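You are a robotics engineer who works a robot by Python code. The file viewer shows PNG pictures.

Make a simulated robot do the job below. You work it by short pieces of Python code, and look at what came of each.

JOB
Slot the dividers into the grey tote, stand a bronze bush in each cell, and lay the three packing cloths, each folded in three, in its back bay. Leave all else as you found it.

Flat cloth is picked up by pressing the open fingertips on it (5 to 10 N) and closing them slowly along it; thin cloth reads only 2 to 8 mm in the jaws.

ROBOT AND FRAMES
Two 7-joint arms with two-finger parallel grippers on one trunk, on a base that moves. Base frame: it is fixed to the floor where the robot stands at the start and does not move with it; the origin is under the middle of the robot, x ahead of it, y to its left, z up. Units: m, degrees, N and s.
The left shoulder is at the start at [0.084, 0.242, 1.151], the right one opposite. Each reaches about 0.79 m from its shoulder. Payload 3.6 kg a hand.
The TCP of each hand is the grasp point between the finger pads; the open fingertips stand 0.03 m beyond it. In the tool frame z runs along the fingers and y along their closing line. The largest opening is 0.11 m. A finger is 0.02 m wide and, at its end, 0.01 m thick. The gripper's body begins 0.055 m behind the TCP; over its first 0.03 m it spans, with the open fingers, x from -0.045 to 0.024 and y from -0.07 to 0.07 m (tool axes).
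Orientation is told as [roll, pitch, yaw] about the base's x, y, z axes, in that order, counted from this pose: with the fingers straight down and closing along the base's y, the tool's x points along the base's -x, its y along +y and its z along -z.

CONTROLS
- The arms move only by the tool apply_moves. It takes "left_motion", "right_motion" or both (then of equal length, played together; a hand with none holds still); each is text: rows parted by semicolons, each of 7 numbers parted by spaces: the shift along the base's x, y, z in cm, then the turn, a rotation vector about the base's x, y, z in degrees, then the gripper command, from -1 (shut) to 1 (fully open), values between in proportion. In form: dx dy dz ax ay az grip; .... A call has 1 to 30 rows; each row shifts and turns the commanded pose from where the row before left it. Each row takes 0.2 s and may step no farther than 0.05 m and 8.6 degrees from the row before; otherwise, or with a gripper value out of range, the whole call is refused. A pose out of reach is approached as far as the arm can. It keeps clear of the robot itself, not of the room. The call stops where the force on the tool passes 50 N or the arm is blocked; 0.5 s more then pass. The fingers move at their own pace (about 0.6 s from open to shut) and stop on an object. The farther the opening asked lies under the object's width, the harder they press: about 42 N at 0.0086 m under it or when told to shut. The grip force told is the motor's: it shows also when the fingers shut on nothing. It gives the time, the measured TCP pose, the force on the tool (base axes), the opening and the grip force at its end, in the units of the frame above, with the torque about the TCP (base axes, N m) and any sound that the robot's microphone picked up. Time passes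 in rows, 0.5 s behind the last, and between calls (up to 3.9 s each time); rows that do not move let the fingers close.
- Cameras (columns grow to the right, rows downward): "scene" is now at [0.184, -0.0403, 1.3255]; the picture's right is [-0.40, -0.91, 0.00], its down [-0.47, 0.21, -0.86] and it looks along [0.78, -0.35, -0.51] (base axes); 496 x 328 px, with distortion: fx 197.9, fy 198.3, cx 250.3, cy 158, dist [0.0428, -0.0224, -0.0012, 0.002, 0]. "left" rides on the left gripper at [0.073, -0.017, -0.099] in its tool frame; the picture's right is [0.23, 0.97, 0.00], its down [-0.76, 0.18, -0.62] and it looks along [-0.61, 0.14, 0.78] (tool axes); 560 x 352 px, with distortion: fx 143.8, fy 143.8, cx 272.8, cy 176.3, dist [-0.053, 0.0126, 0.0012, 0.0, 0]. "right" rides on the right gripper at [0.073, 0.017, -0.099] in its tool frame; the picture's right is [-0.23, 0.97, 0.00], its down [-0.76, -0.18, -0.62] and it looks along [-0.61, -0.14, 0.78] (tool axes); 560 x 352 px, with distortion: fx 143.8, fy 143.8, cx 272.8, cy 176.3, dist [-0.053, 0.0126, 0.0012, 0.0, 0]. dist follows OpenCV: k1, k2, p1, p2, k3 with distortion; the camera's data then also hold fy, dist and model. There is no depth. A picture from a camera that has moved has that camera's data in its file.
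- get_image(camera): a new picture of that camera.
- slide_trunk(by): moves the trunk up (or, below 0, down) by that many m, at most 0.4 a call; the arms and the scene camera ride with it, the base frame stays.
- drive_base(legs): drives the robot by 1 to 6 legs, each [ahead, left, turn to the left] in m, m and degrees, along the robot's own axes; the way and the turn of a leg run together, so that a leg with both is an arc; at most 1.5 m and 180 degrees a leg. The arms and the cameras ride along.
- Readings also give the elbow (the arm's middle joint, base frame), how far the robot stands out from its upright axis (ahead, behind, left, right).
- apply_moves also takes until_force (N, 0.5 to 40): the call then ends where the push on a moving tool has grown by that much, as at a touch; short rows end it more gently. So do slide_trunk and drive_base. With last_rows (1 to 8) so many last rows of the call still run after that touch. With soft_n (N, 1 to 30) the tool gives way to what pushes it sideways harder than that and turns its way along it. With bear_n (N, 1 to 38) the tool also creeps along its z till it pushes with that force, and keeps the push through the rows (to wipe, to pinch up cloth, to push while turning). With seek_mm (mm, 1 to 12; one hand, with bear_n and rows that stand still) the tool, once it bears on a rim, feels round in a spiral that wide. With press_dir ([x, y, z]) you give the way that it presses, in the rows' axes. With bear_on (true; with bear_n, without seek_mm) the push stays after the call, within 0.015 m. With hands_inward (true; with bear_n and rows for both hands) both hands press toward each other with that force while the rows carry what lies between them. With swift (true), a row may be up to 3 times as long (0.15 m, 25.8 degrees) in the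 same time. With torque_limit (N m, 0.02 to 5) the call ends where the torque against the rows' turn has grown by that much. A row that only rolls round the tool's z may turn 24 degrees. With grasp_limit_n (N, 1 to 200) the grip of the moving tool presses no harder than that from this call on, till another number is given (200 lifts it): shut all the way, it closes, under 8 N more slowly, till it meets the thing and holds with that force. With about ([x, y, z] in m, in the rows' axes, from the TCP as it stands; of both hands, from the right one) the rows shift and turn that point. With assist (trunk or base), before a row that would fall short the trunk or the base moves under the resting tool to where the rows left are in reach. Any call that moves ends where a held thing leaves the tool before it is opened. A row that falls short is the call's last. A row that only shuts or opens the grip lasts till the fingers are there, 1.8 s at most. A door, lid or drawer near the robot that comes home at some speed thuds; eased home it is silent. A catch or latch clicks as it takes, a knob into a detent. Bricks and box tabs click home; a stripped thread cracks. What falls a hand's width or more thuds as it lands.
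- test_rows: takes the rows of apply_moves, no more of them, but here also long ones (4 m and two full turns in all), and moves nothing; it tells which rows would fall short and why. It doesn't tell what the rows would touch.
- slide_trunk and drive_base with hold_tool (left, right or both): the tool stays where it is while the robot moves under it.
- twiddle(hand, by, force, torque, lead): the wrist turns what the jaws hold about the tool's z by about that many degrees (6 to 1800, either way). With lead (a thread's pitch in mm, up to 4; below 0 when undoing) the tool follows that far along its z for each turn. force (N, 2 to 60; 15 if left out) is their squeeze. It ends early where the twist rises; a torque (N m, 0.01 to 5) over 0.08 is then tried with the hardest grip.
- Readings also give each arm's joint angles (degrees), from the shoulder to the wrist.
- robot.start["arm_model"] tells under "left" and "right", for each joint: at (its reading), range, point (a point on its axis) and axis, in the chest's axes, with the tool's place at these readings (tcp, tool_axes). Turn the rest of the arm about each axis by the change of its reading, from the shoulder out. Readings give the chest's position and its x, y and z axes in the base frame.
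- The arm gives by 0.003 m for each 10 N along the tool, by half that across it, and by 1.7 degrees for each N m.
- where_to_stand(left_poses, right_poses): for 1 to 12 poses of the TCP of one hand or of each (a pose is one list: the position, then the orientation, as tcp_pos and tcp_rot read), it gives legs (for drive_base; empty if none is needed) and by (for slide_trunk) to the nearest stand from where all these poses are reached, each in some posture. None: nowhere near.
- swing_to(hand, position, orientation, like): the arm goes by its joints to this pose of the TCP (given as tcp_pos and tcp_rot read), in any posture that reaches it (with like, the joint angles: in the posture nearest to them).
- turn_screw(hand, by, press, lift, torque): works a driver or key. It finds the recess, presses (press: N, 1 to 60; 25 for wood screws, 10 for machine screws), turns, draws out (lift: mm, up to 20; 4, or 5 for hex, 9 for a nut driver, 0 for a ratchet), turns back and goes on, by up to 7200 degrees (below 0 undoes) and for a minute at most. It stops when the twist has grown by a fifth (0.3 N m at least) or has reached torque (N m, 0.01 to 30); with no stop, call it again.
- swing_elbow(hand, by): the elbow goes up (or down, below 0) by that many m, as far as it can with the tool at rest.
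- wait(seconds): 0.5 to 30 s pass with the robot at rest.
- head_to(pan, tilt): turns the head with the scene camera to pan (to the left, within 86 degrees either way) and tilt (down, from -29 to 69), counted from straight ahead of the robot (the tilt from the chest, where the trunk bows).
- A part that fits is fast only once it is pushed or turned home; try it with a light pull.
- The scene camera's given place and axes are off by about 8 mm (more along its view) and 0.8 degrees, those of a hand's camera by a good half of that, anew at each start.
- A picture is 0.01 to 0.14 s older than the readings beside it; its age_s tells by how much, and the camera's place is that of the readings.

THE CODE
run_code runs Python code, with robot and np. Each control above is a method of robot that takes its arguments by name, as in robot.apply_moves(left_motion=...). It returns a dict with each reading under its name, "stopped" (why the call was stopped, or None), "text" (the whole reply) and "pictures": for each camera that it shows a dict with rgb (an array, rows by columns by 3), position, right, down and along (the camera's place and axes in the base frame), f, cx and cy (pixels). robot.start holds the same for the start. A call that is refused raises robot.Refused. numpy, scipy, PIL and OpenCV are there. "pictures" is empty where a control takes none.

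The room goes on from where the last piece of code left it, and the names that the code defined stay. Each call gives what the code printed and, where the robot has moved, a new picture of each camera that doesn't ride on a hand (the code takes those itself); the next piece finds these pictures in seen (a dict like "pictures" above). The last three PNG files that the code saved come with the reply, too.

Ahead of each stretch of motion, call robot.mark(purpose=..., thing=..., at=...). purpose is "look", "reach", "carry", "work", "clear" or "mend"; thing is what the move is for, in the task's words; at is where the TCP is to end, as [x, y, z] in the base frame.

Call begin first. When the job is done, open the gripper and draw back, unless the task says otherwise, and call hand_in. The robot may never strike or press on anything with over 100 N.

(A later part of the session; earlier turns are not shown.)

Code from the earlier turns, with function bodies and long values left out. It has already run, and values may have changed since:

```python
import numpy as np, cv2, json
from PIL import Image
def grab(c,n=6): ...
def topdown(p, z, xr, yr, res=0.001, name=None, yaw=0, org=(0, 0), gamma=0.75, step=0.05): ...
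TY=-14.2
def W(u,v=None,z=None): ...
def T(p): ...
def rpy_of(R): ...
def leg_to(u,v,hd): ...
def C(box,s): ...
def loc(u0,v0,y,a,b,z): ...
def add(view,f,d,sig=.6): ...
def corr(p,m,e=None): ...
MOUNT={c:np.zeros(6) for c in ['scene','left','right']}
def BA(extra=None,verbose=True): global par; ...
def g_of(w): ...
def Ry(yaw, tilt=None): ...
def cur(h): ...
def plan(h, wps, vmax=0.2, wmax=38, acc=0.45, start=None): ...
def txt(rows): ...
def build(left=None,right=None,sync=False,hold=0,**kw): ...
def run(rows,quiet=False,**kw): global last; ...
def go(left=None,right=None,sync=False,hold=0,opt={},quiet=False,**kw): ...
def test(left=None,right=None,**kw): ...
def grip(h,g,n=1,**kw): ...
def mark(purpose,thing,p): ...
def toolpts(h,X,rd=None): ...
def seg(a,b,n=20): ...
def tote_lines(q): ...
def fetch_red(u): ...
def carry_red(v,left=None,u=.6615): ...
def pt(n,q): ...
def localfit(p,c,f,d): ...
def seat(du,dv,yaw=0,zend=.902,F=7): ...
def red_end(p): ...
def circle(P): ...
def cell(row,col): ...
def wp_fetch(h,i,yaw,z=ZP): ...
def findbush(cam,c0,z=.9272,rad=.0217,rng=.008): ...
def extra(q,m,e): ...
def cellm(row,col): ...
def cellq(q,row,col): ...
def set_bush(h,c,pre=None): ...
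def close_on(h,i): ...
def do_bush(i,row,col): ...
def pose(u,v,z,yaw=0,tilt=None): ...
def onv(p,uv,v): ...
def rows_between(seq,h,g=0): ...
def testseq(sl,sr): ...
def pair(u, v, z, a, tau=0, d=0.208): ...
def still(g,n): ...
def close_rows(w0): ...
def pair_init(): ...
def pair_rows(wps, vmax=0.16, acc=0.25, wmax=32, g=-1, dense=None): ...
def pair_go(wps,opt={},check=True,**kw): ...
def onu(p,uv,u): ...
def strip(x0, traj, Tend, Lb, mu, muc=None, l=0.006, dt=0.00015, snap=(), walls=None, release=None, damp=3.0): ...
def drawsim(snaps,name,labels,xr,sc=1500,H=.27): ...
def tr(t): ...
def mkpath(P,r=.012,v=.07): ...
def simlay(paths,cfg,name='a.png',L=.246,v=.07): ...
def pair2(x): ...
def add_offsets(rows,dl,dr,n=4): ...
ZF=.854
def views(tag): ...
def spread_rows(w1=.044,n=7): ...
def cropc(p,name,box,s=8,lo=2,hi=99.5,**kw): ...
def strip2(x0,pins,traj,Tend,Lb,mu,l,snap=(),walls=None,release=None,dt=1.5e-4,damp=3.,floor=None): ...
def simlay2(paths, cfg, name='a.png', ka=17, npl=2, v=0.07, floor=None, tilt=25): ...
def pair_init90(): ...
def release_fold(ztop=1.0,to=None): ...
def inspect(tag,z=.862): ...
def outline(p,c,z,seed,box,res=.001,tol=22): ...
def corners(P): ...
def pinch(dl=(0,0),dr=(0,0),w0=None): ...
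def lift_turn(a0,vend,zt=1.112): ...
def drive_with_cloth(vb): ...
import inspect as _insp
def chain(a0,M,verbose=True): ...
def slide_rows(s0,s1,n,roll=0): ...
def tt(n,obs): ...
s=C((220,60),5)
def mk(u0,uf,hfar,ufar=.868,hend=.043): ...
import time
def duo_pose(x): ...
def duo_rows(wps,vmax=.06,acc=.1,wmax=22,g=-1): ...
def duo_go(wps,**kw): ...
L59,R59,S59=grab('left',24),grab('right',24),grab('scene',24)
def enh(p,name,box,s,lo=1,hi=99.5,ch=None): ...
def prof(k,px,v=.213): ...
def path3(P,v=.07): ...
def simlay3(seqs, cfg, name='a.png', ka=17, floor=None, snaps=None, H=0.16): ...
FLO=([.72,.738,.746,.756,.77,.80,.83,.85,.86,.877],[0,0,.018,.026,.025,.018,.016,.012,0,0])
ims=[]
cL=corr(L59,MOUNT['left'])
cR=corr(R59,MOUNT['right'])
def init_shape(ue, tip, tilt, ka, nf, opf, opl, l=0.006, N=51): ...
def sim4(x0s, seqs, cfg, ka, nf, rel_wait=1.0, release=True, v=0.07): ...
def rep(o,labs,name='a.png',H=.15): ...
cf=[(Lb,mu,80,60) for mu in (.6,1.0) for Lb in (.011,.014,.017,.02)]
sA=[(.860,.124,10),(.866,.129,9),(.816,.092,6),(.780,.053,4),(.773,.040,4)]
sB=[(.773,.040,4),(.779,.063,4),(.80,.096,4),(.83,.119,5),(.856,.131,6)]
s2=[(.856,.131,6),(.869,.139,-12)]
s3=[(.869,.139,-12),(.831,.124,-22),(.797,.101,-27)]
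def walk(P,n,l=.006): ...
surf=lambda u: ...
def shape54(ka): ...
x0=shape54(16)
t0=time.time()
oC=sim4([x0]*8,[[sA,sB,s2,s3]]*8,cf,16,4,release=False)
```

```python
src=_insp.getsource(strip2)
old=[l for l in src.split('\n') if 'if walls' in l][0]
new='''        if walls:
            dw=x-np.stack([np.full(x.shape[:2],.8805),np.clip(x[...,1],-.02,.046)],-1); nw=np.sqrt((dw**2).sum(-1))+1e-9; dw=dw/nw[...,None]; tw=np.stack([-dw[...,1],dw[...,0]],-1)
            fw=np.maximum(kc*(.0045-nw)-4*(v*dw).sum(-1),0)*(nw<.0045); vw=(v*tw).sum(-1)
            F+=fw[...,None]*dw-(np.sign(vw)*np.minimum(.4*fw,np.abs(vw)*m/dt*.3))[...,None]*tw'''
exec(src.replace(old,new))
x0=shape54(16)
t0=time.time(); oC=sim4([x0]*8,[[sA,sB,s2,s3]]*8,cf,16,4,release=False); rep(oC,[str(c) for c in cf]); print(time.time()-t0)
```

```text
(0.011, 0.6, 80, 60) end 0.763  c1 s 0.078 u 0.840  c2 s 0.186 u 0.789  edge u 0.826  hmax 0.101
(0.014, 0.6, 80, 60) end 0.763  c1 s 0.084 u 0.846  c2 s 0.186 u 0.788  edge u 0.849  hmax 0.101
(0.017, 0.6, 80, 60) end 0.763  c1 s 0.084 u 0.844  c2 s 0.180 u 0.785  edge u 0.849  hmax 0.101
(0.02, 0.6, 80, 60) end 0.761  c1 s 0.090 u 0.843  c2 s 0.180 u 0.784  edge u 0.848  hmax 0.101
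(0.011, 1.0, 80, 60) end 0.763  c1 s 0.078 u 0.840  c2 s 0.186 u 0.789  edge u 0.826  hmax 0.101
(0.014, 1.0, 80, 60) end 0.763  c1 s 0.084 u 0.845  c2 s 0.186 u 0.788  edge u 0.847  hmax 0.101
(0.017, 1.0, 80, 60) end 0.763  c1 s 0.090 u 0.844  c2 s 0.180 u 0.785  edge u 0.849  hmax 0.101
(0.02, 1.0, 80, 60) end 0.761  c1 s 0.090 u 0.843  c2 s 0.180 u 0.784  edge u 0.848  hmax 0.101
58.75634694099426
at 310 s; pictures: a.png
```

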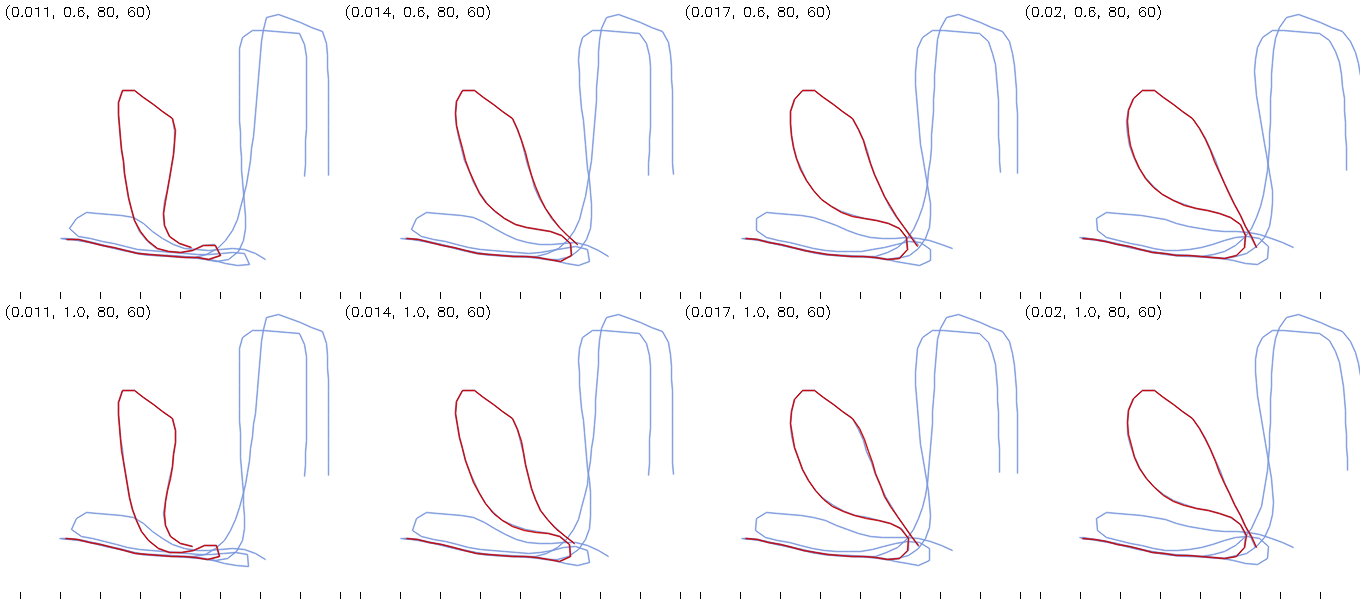

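```python
def sim5(items,rel_wait=1.0,release=True,v=.06):
    # items: (x0,strokes,Lb,mu,pin angles of flap cells rel. fingers (6), angle of the long side)
    l=.006; ka=15; nf=6; TR=[]
    for it in items:
        S_=it[1]; Xs=[np.array([S_[0][0]]*2,float)]; ts=[np.array([0,.6])]; t0=.6; ends=[t0]
        for st in S_:
            X,t=path3(st,v); Xs.append(X); ts.append(t+t0+1e-4); t0+=t[-1]+.2; ends.append(t0-.03)
        TR.append((np.vstack(Xs),np.concatenate(ts),ends))
    Tm=max(t[-1] for X,t,e in TR)+.3; tg=np.arange(0,Tm+rel_wait+.2,.001)
    G=np.stack([np.stack([np.interp(tg,t,X[:,k]) for k in range(3)],1) for X,t,e in TR],1)
    nf=len(items[0][4]); pins=np.arange(ka-nf,ka+2); x0=np.array([it[0] for it in items]); opf=np.radians([it[4] for it in items]); opl=np.radians([it[5] for it in items])
    f0=np.stack([x0[:,ka-j-1]-x0[:,ka-j] for j in range(nf)],1); af0=np.arctan2(f0[...,0],-f0[...,1]); l0=x0[:,ka+1]-x0[:,ka]; al0=np.arctan2(l0[:,0],-l0[:,1])
    def tr(t):
        i=int(t/.001); w=t/.001-i; g=G[i]*(1-w)+G[i+1]*w; a_=np.radians(g[:,2]); k=min(1,t/.4); top=x0[:,ka]*(1-k)+g[:,:2]*k
        af=af0*(1-k)+(a_[:,None]+opf)*k; al=al0*(1-k)+(a_-opl)*k
        fl=top[:,None]+np.cumsum(l*np.stack([np.sin(af),-np.cos(af)],-1),1)
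        return np.concatenate([fl[:,::-1],top[:,None],(top+l*np.c_[np.sin(al),-np.cos(al)])[:,None]],1)
    sn=sorted(set(np.round(TR[0][2][:-1],2).tolist()+[Tm-.02]))
    return strip2(x0,pins,tr,Tm+(rel_wait if release else 0),[it[2] for it in items],[it[3] for it in items],l,snap=sn,walls=(.72,.877),release=Tm if release else None,floor=FLO)
def rep(o,labs,name='a.png',H=.13):
    for b,lb in enumerate(labs):
        x=o[-1][b,::-1]; s_=np.arange(len(x))*.006; i1=np.argmax(np.where(s_<.13,x[:,0],0)); i2=np.argmin(np.where((s_>s_[i1])&(s_<.25),x[:,0],9))
        print(lb,'end %.3f  c1 s %.3f u %.3f  c2 s %.3f u %.3f  edge u %.3f  hmax %.3f'%(x[0,0],s_[i1],x[i1,0],s_[i2],x[i2,0],x[-1,0],x[:,1].max()))
    drawsim(o,name,labs,(.73,.90),H=H,sc=2000)
def shape59R():
    tip=(.797,.101)
    lo=walk([tip,(.785,.098),(.776,.08),(.781,.055),(.798,.037),(.818,.031),(.830,.030),(.836,.0235),(.830,.0175),surf(.815),surf(.80),surf(.77),surf(.756),(.74,.027)],31)
    fl=walk([tip,(.8167,.0872),(.820,.078),(.819,.05),(.8185,.0345),(.825,.0335),(.84,.034)],15)
    return np.vstack([fl[:0:-1],lo])
xR=shape59R(); print(xR[0],xR[-1])
PR=[80,80,80,80,10,-15]
cur59=(.797,.101,-27)
V=[[ [cur59,(.83,.108,-20),(.858,.108,-14),(.864,.100,-13)], [(.864,.100,-13),(.822,.083,-15),(.79,.060,-10),(.777,.041,-4)] ],
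   [ [cur59,(.83,.118,-20),(.862,.122,-14),(.866,.096,-13)], [(.866,.096,-13),(.822,.080,-15),(.79,.058,-10),(.777,.041,-4)] ],
   [ [cur59,(.83,.101,-20),(.852,.098,-14),(.856,.094,-13)], [(.856,.094,-13),(.820,.080,-15),(.79,.058,-10),(.777,.041,-4)] ]]
items=[(xR,S_,Lb,mu,PR,60) for S_ in V for Lb,mu in ((.012,.8),(.015,.5),(.015,1.),(.019,.8))]
t0=time.time(); oD=sim5(items); rep(oD,['%d %s'%(i//4,it[2:4]) for i,it in enumerate(items)]); print(time.time()-t0)
```

```text
[0.8306 0.0335] [0.7787 0.0245]
0 (0.012, 0.8) end 0.786  c1 s 0.084 u 0.865  c2 s 0.180 u 0.774  edge u 0.862  hmax 0.034
0 (0.015, 0.5) end 0.789  c1 s 0.090 u 0.869  c2 s 0.180 u 0.784  edge u 0.870  hmax 0.037
0 (0.015, 1.0) end 0.788  c1 s 0.084 u 0.866  c2 s 0.180 u 0.778  edge u 0.864  hmax 0.038
0 (0.019, 0.8) end 0.789  c1 s 0.090 u 0.870  c2 s 0.186 u 0.784  edge u 0.866  hmax 0.041
1 (0.012, 0.8) end 0.786  c1 s 0.084 u 0.865  c2 s 0.180 u 0.774  edge u 0.863  hmax 0.034
1 (0.015, 0.5) end 0.789  c1 s 0.090 u 0.869  c2 s 0.180 u 0.785  edge u 0.871  hmax 0.037
1 (0.015, 1.0) end 0.787  c1 s 0.084 u 0.866  c2 s 0.180 u 0.778  edge u 0.864  hmax 0.038
1 (0.019, 0.8) end 0.784  c1 s 0.090 u 0.866  c2 s 0.180 u 0.782  edge u 0.866  hmax 0.041
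2 (0.012, 0.8) end 0.786  c1 s 0.084 u 0.865  c2 s 0.180 u 0.774  edge u 0.862  hmax 0.034
2 (0.015, 0.5) end 0.790  c1 s 0.090 u 0.869  c2 s 0.180 u 0.784  edge u 0.870  hmax 0.037
2 (0.015, 1.0) end 0.788  c1 s 0.084 u 0.867  c2 s 0.180 u 0.778  edge u 0.863  hmax 0.038
2 (0.019, 0.8) end 0.789  c1 s 0.090 u 0.870  c2 s 0.186 u 0.784  edge u 0.866  hmax 0.040
44.18604040145874
at 310 s; pictures: a.png
```

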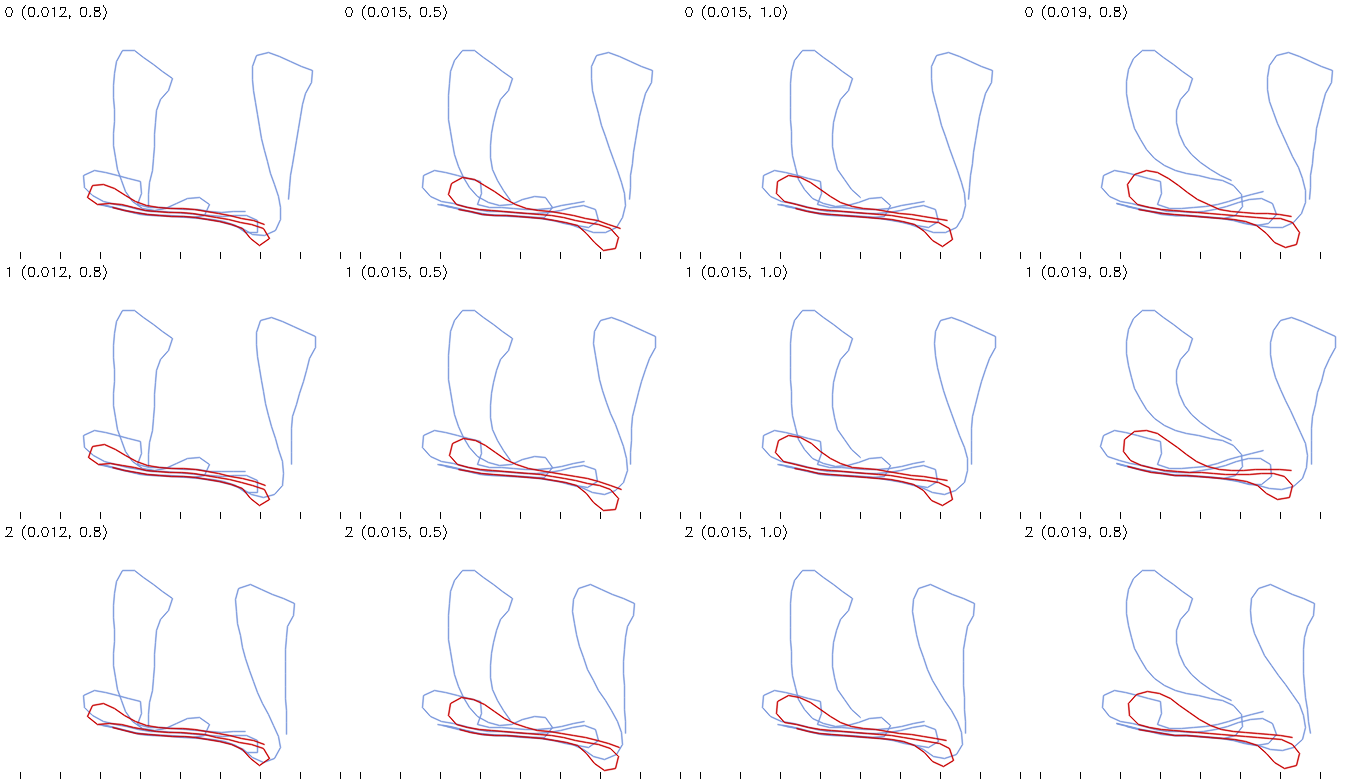

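```python
mark('mend','pink packing cloth',(.866,.237,ZF+.127))
duo_go([(.828,ZF+.111,-4,.832,ZF+.105,-22,.02),(.853,ZF+.113,0,.859,ZF+.098,-17)],vmax=.06,acc=.12)
views('60')
```

```text
8 every row is in reach
t 312.0 stopped: None
left uvz [0.8535 0.439  0.9938] rpy [0.0, -0.2, -102.5] F [-0.4 -1.4  0. ] M [-0.01 -0.04 -0.02] w 0.0023 gf 33.1 q [103.4, -2.5, -87.3, 56.7, 129.1, -114.6, 9.0]
right uvz [0.8635 0.2381 0.982 ] rpy [-16.9, 0.1, -102.6] F [-0.7  1.2 -0.4] M [ 0.02 -0.05  0.04] w 0.0023 gf 4.7 q [112.7, 26.4, -112.1, 60.8, -103.9, 118.3, -101.0]
   ["left joints allow a turn about the tool's z of: [200.0, -180.0]", "right joints allow a turn about the tool's z of: [290.0, -70.0]"]
at 312 s; pictures: scene, a.png, b.png, c.png
```

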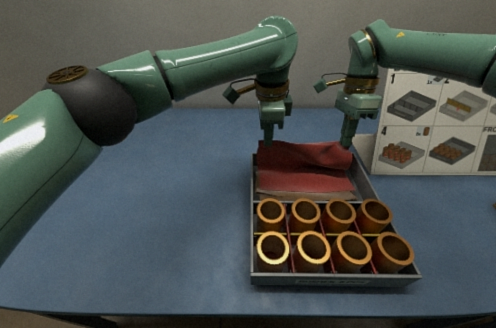

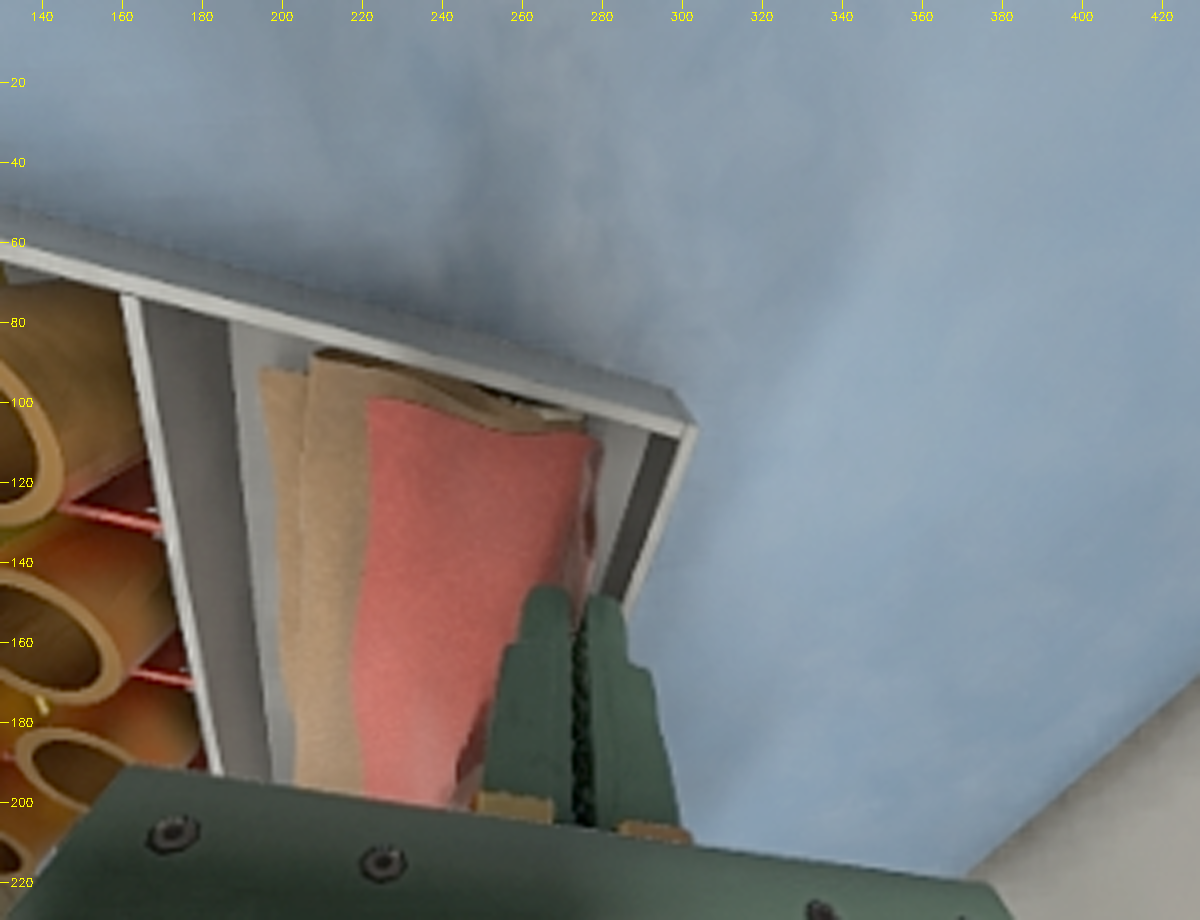

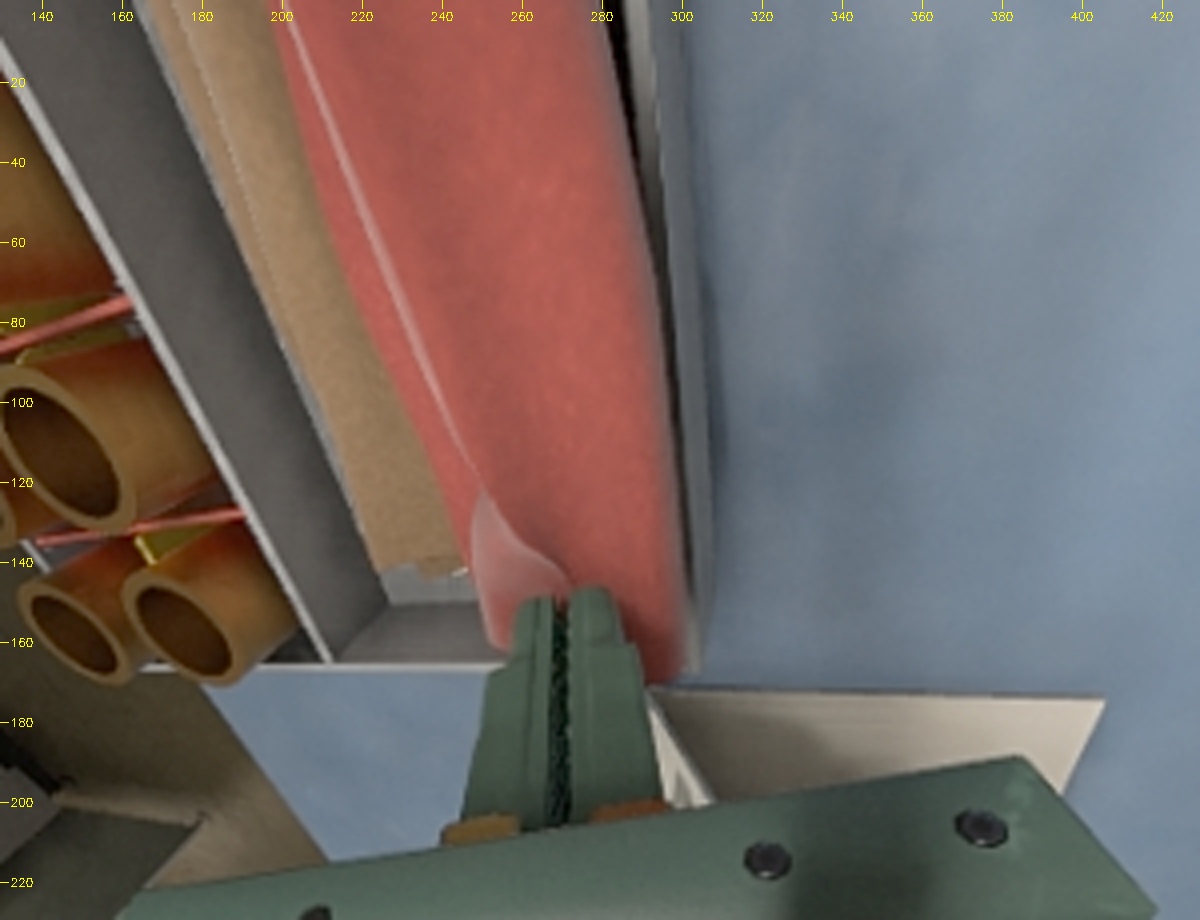

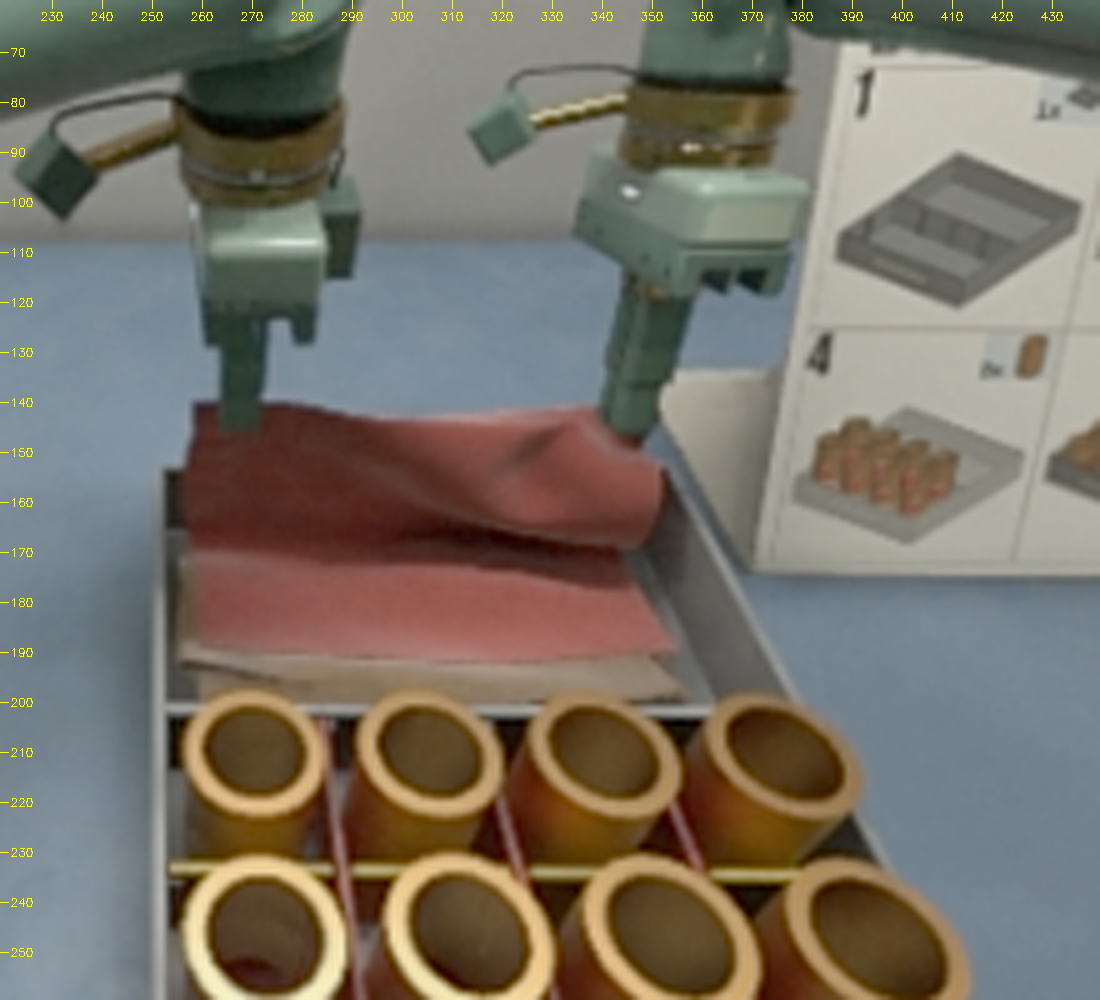

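```python
mark('mend','pink packing cloth',(.812,.237,ZF+.103))
duo_go([(.826,ZF+.096,-2,.830,ZF+.090,-20,.02),(.798,ZF+.074,-3,.801,ZF+.074,-22)],vmax=.06,acc=.12)
views('61')
```

```text
9 every row is in reach
t 314.4 stopped: None
left uvz [0.8006 0.4386 0.9547] rpy [-3.1, -0.3, -103.0] F [ 0.1 -0.8  0. ] M [-0.02 -0.   -0.01] w 0.0023 gf 33.7 q [99.9, 2.8, -89.7, 72.9, 128.2, -110.6, 17.2]
right uvz [0.8076 0.2377 0.9564] rpy [-21.9, 0.0, -103.4] F [-0.7  0.8 -0.2] M [-0.   -0.07  0.03] w 0.0023 gf 4.7 q [111.2, 33.9, -111.0, 76.7, -103.1, 116.6, -90.9]
   ["left joints allow a turn about the tool's z of: [210.0, -180.0]", "right joints allow a turn about the tool's z of: [290.0, -80.0]"]
at 314 s; pictures: scene, a.png, b.png, c.png
```

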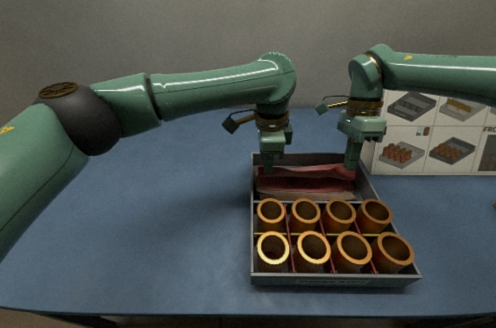

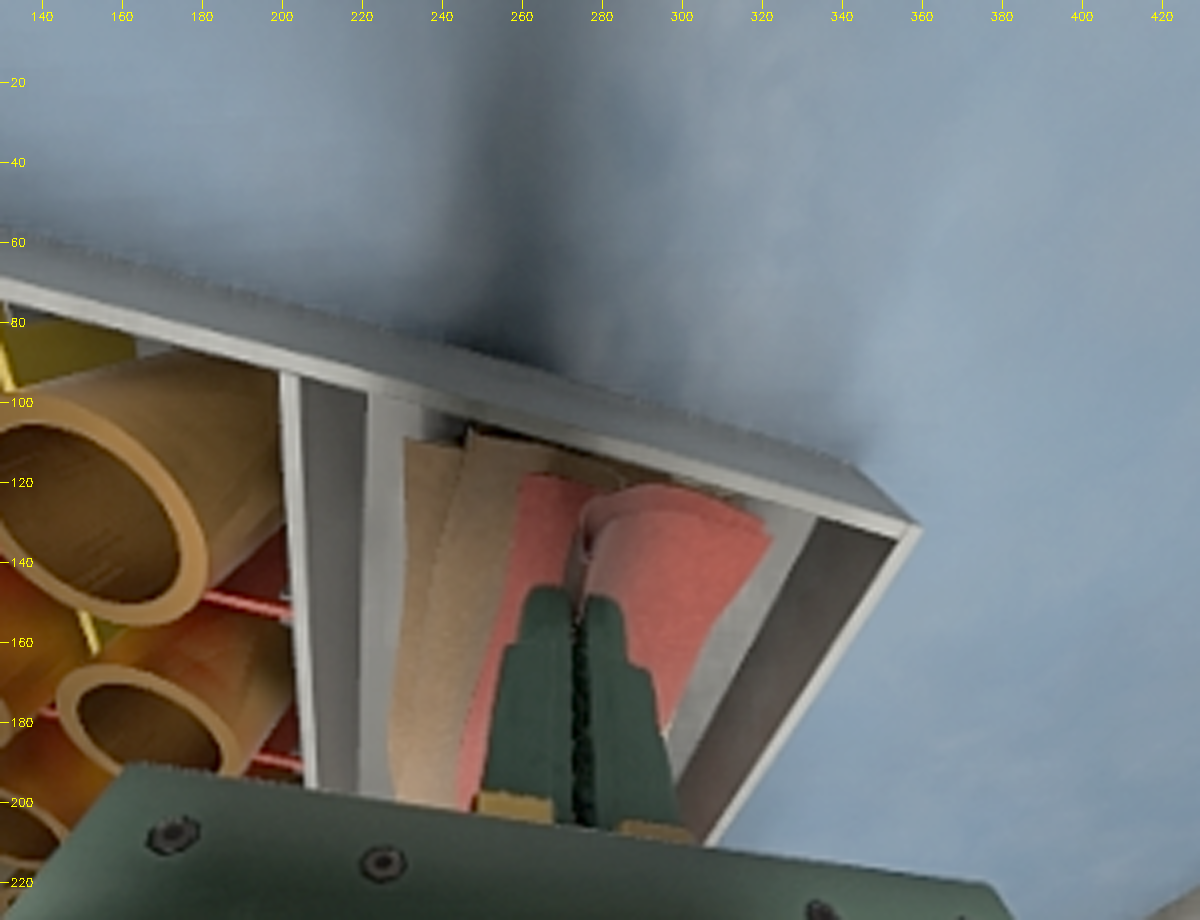

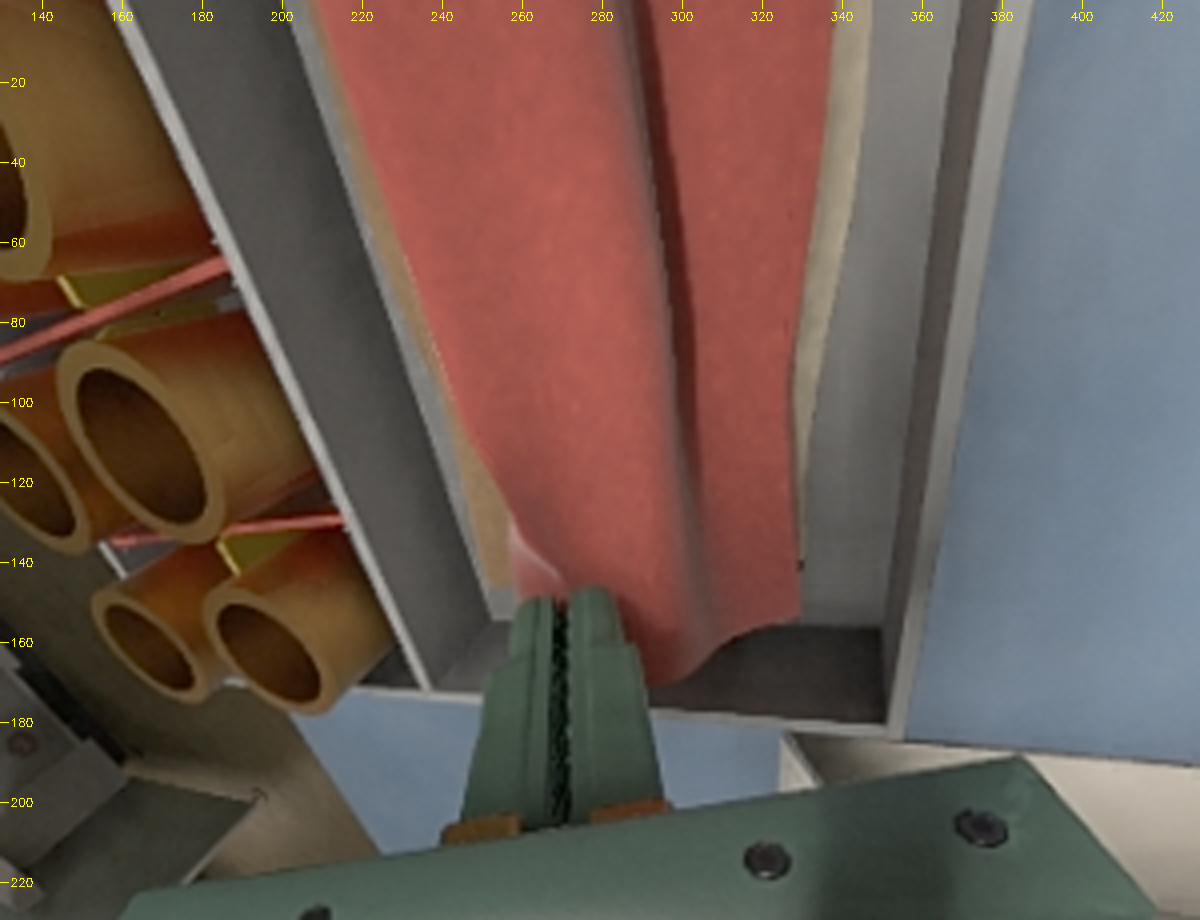

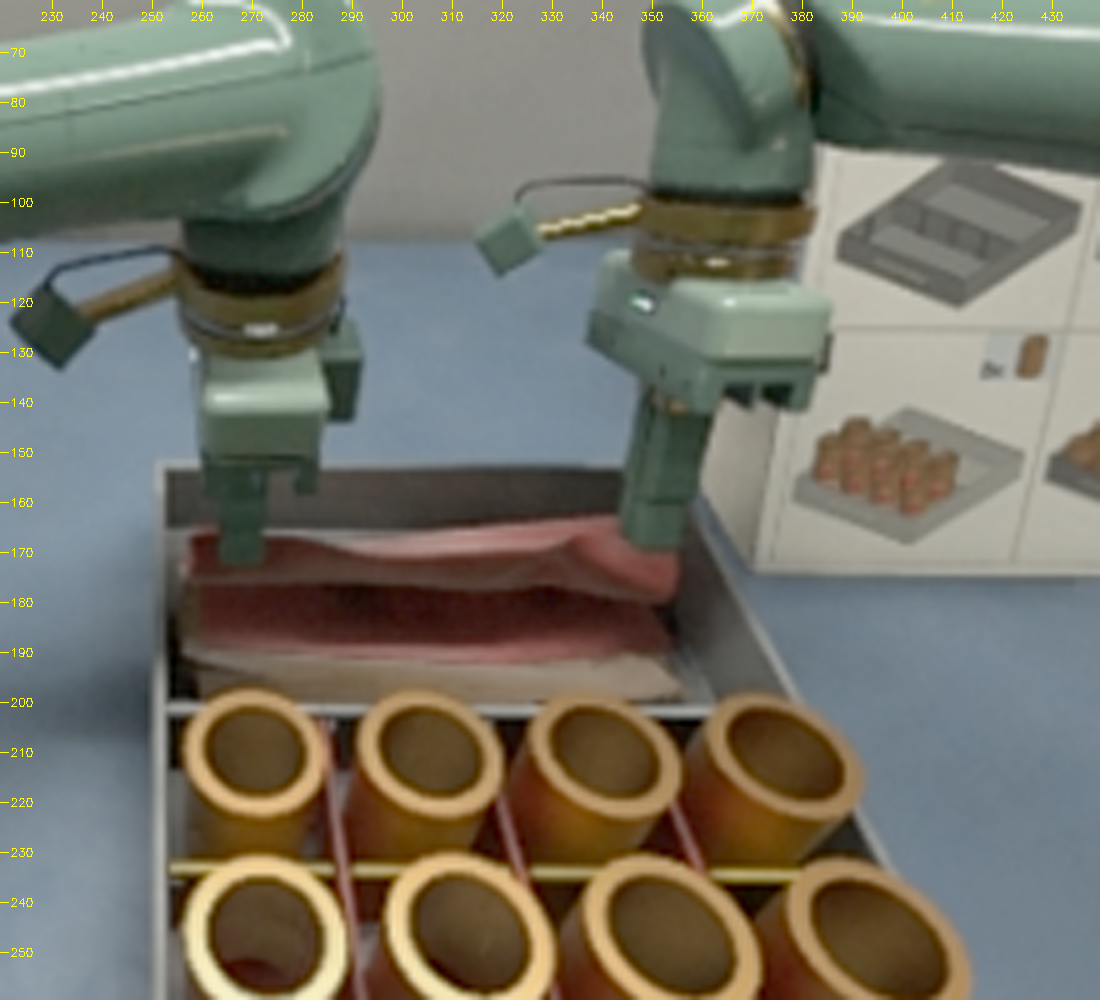

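```python
L61,R61,S61=grab('left',20),grab('right',20),grab('scene',20)
cL=corr(L61,MOUNT['left']); cR=corr(R61,MOUNT['right'])
topdown(cL,.876,(.72,.89),(.30,.49),.0002,'a.png',yaw=TY,gamma=1.2,step=.02)
topdown(cR,.878,(.72,.89),(.17,.38),.0002,'b.png',yaw=TY,gamma=1.2,step=.02)
enh(R61,'c.png',(280,0,350,175),7,ch='r')
for v_ in (.2,.206,.213): print(v_,prof('R61',[(291,170),(300,168),(308,161),(318,156),(329,153)],v_)[:,[0,2]].round(3).tolist())
```

```text
0.2 [[0.804, 0.905], [0.814, 0.9], [0.821, 0.884], [0.833, 0.871], [0.846, 0.863]]
0.206 [[0.807, 0.912], [0.817, 0.907], [0.824, 0.892], [0.834, 0.88], [0.847, 0.872]]
0.213 [[0.81, 0.921], [0.82, 0.916], [0.826, 0.902], [0.836, 0.891], [0.848, 0.883]]
at 314 s; pictures: a.png, b.png, c.png
```

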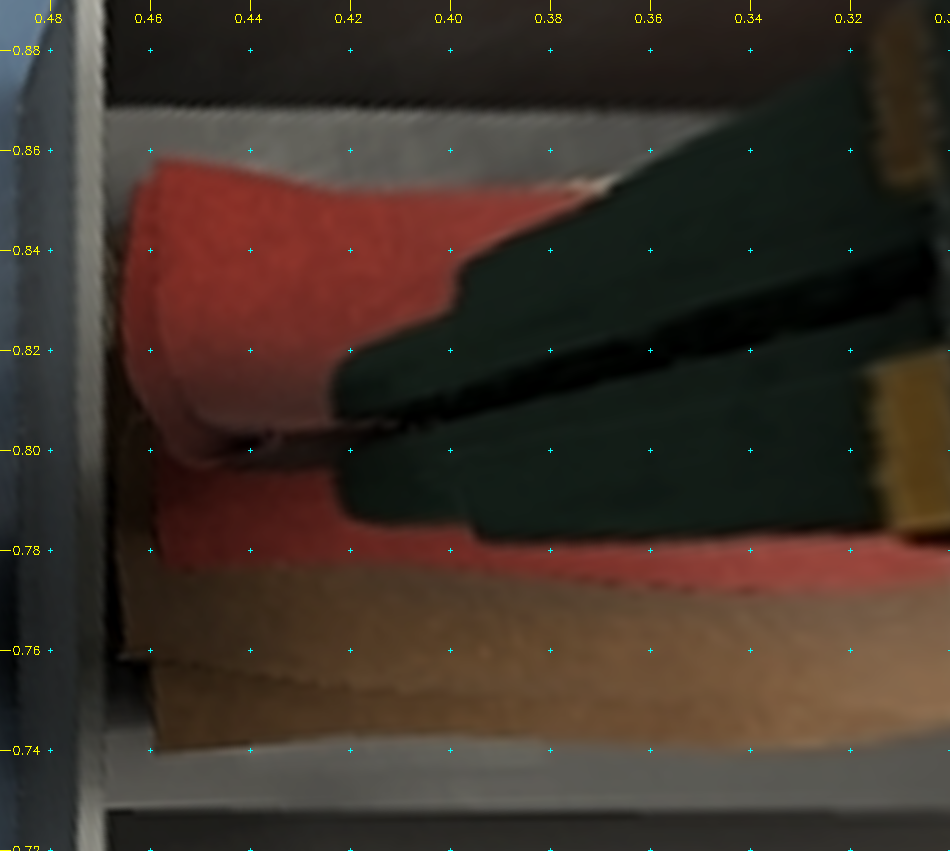

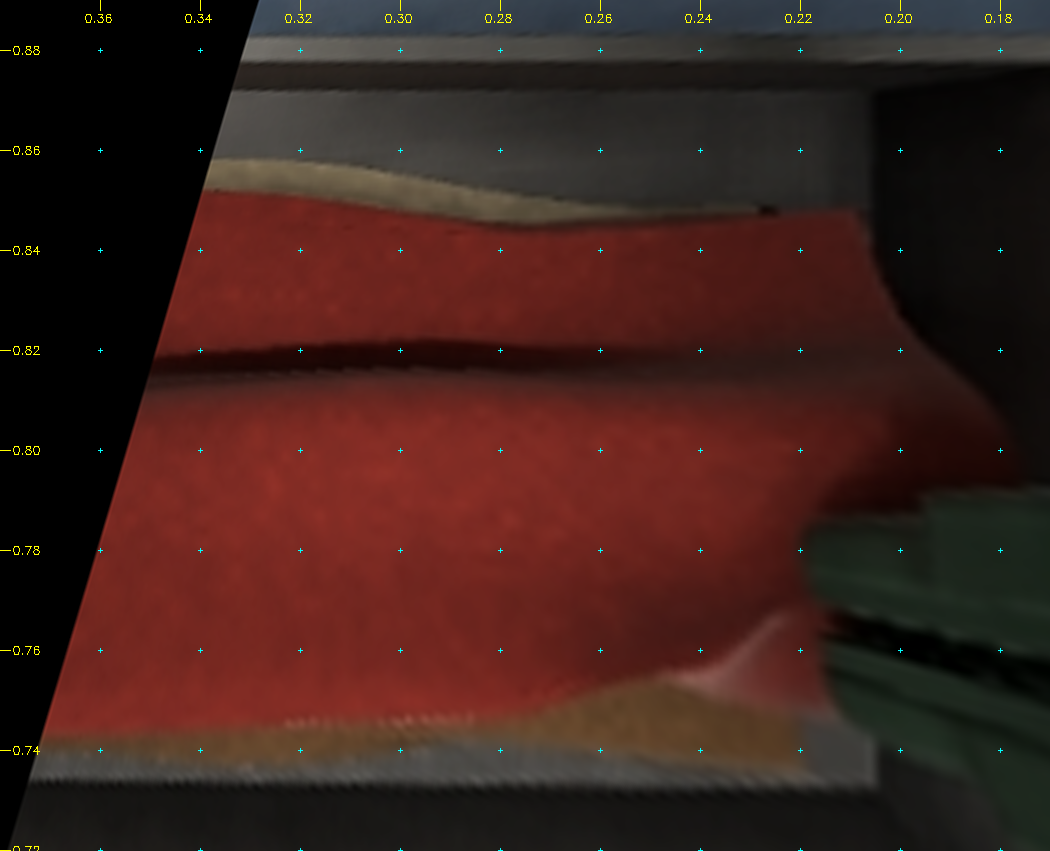

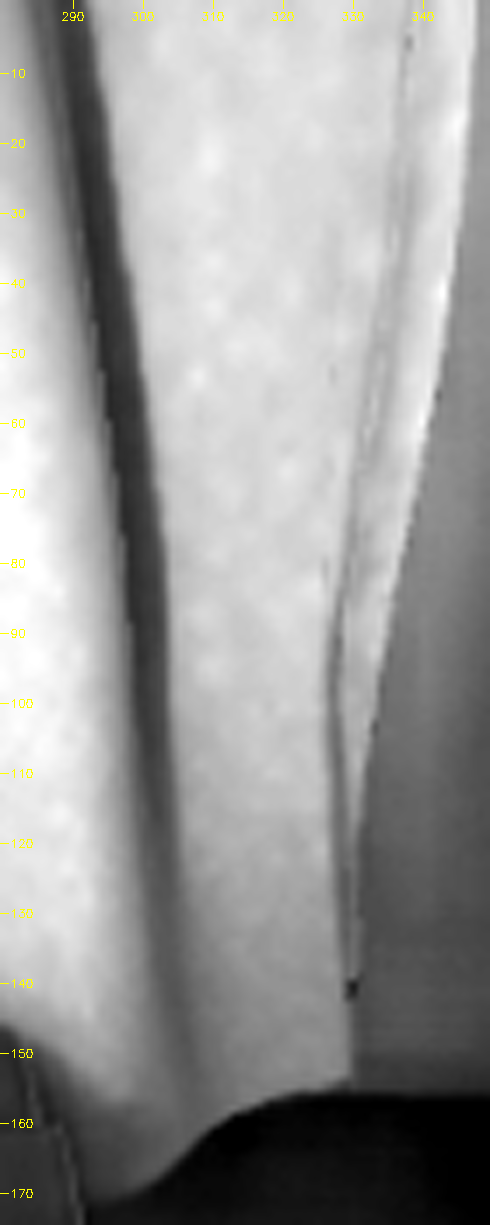

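```python
mark('work','pink packing cloth',(.771,.44,ZF+.069))
duo_go([(.779,ZF+.055,0,.785,ZF+.056,-15,.01),(.770,ZF+.039,2,.777,ZF+.040,-7)],vmax=.05,acc=.1)
views('62')
```

```text
8 every row is in reach
t 316.3 stopped: None
left uvz [0.7696 0.4386 0.92  ] rpy [2.0, -0.3, -101.9] F [-0.4 -0.7 -0.2] M [-0.06 -0.04 -0.02] w 0.0023 gf 33.2 q [97.2, 5.8, -92.7, 85.7, 117.7, -104.1, 25.2]
right uvz [0.7753 0.2384 0.9241] rpy [-7.1, 0.0, -102.3] F [-0.4  0.9 -0.3] M [ 0.   -0.04  0.02] w 0.0023 gf 5.2 q [107.8, 45.6, -106.2, 100.6, -111.9, 99.4, -69.5]
   ["left joints allow a turn about the tool's z of: [220.0, -190.0]", "right joints allow a turn about the tool's z of: [270.0, -100.0]"]
at 316 s; pictures: scene, a.png, b.png, c.png
```

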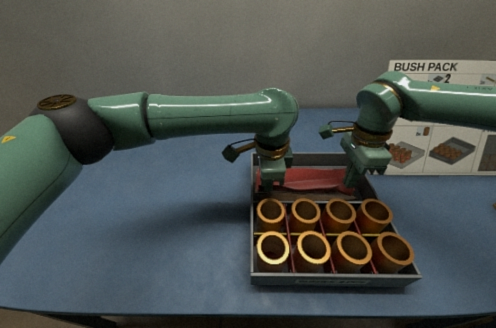

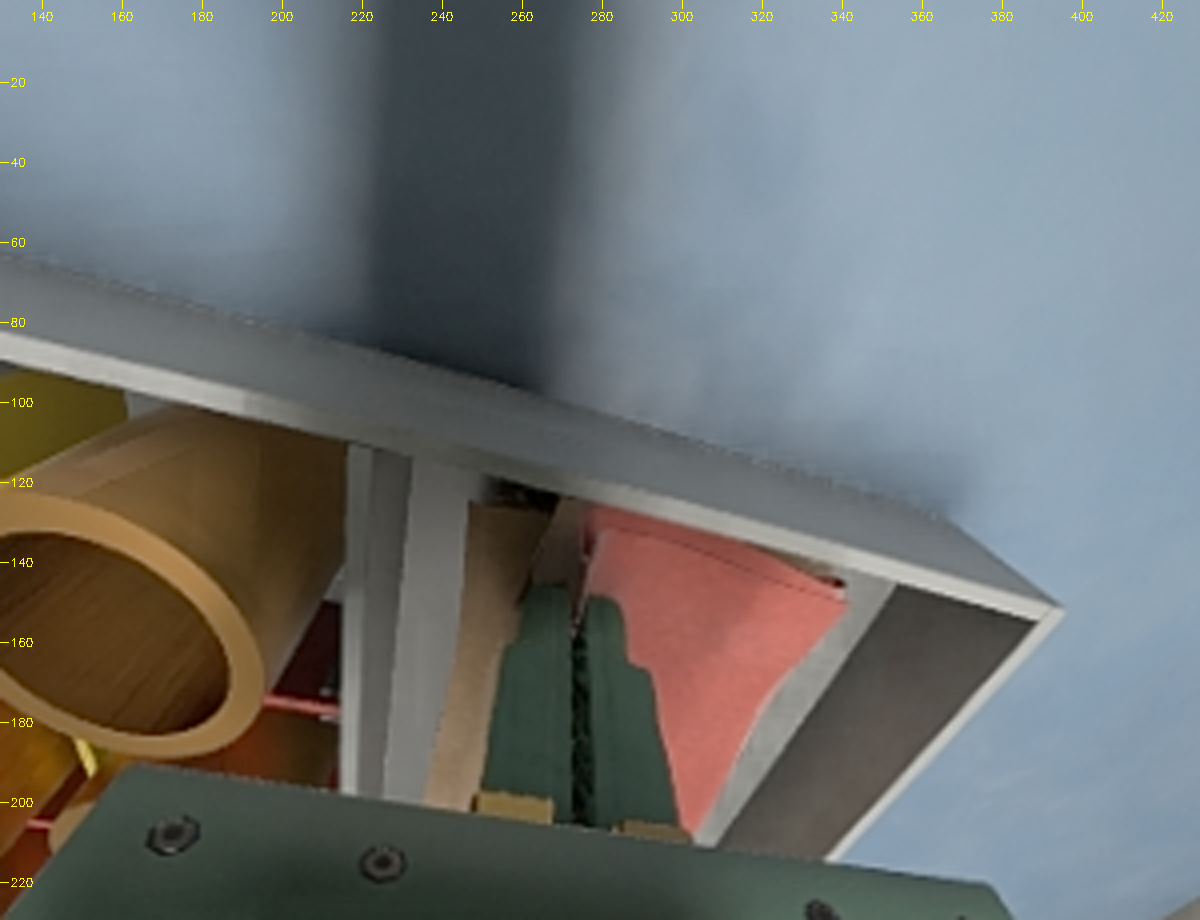

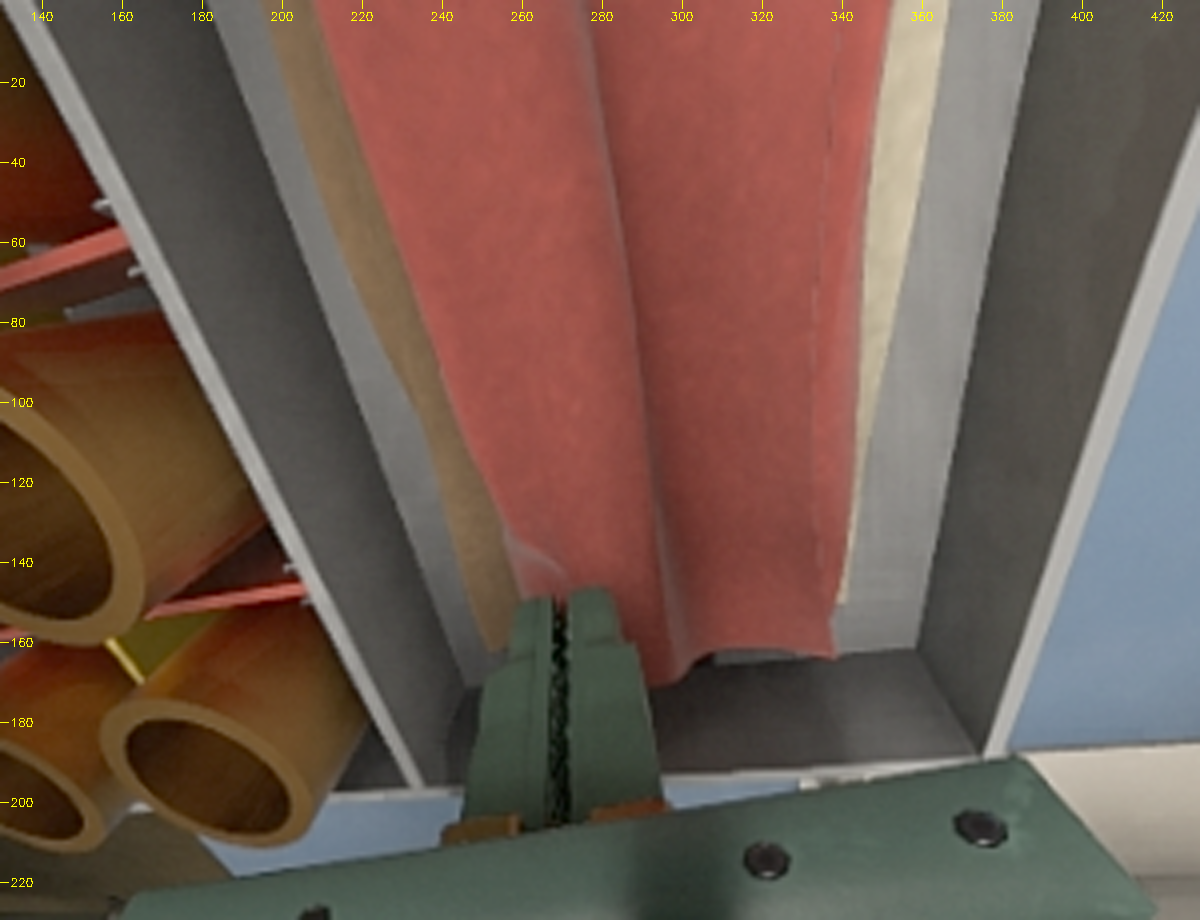

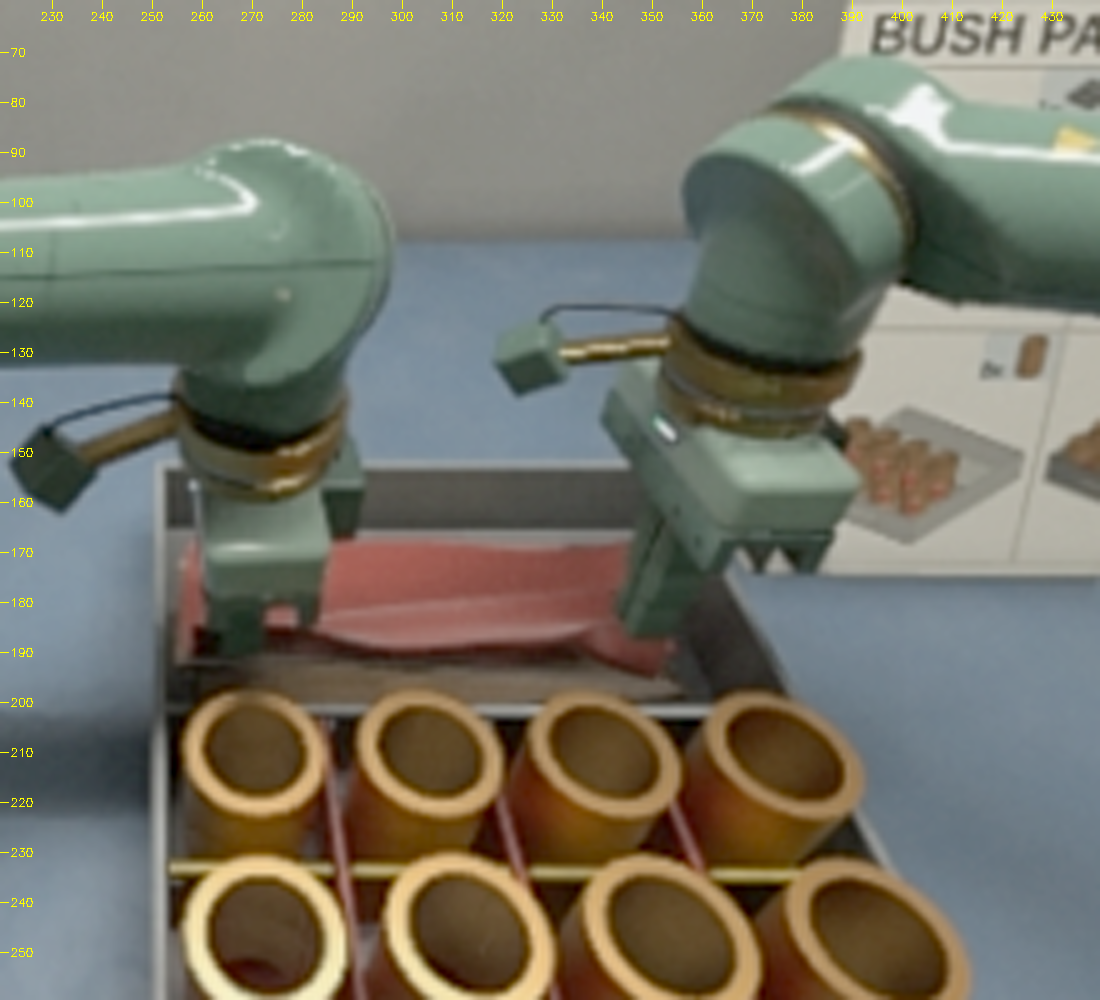

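```python
mark('clear','pink packing cloth',(.76,.43,1.0))
rows=np.array([np.r_[W(-.002,0,.001)*100,0,0,0,g_of(.009)],np.r_[W(-.003,0,.001)*100,0,0,0,g_of(.020)],np.r_[0,0,0,0,0,0,g_of(.020)]])
run({'left':rows,'right':rows})
views('63')
```

```text
t 317.0 stopped: None
left uvz [0.7644 0.4383 0.9221] rpy [2.0, -0.3, -101.9] F [-0.2 -0.   0.1] M [-0.   -0.02 -0.01] w 0.0205 gf 0.0 q [97.6, 6.0, -92.9, 87.0, 118.0, -104.1, 26.3]
right uvz [0.7709 0.2376 0.9267] rpy [-7.1, 0.1, -102.3] F [-0.1  0.1 -0.3] M [-0.02 -0.01  0.02] w 0.0205 gf 0.1 q [108.1, 46.3, -106.1, 101.8, -111.9, 99.7, -69.1]
   ["left joints allow a turn about the tool's z of: [220.0, -190.0]", "right joints allow a turn about the tool's z of: [270.0, -100.0]"]
at 317 s; pictures: scene, a.png, b.png, c.png
```

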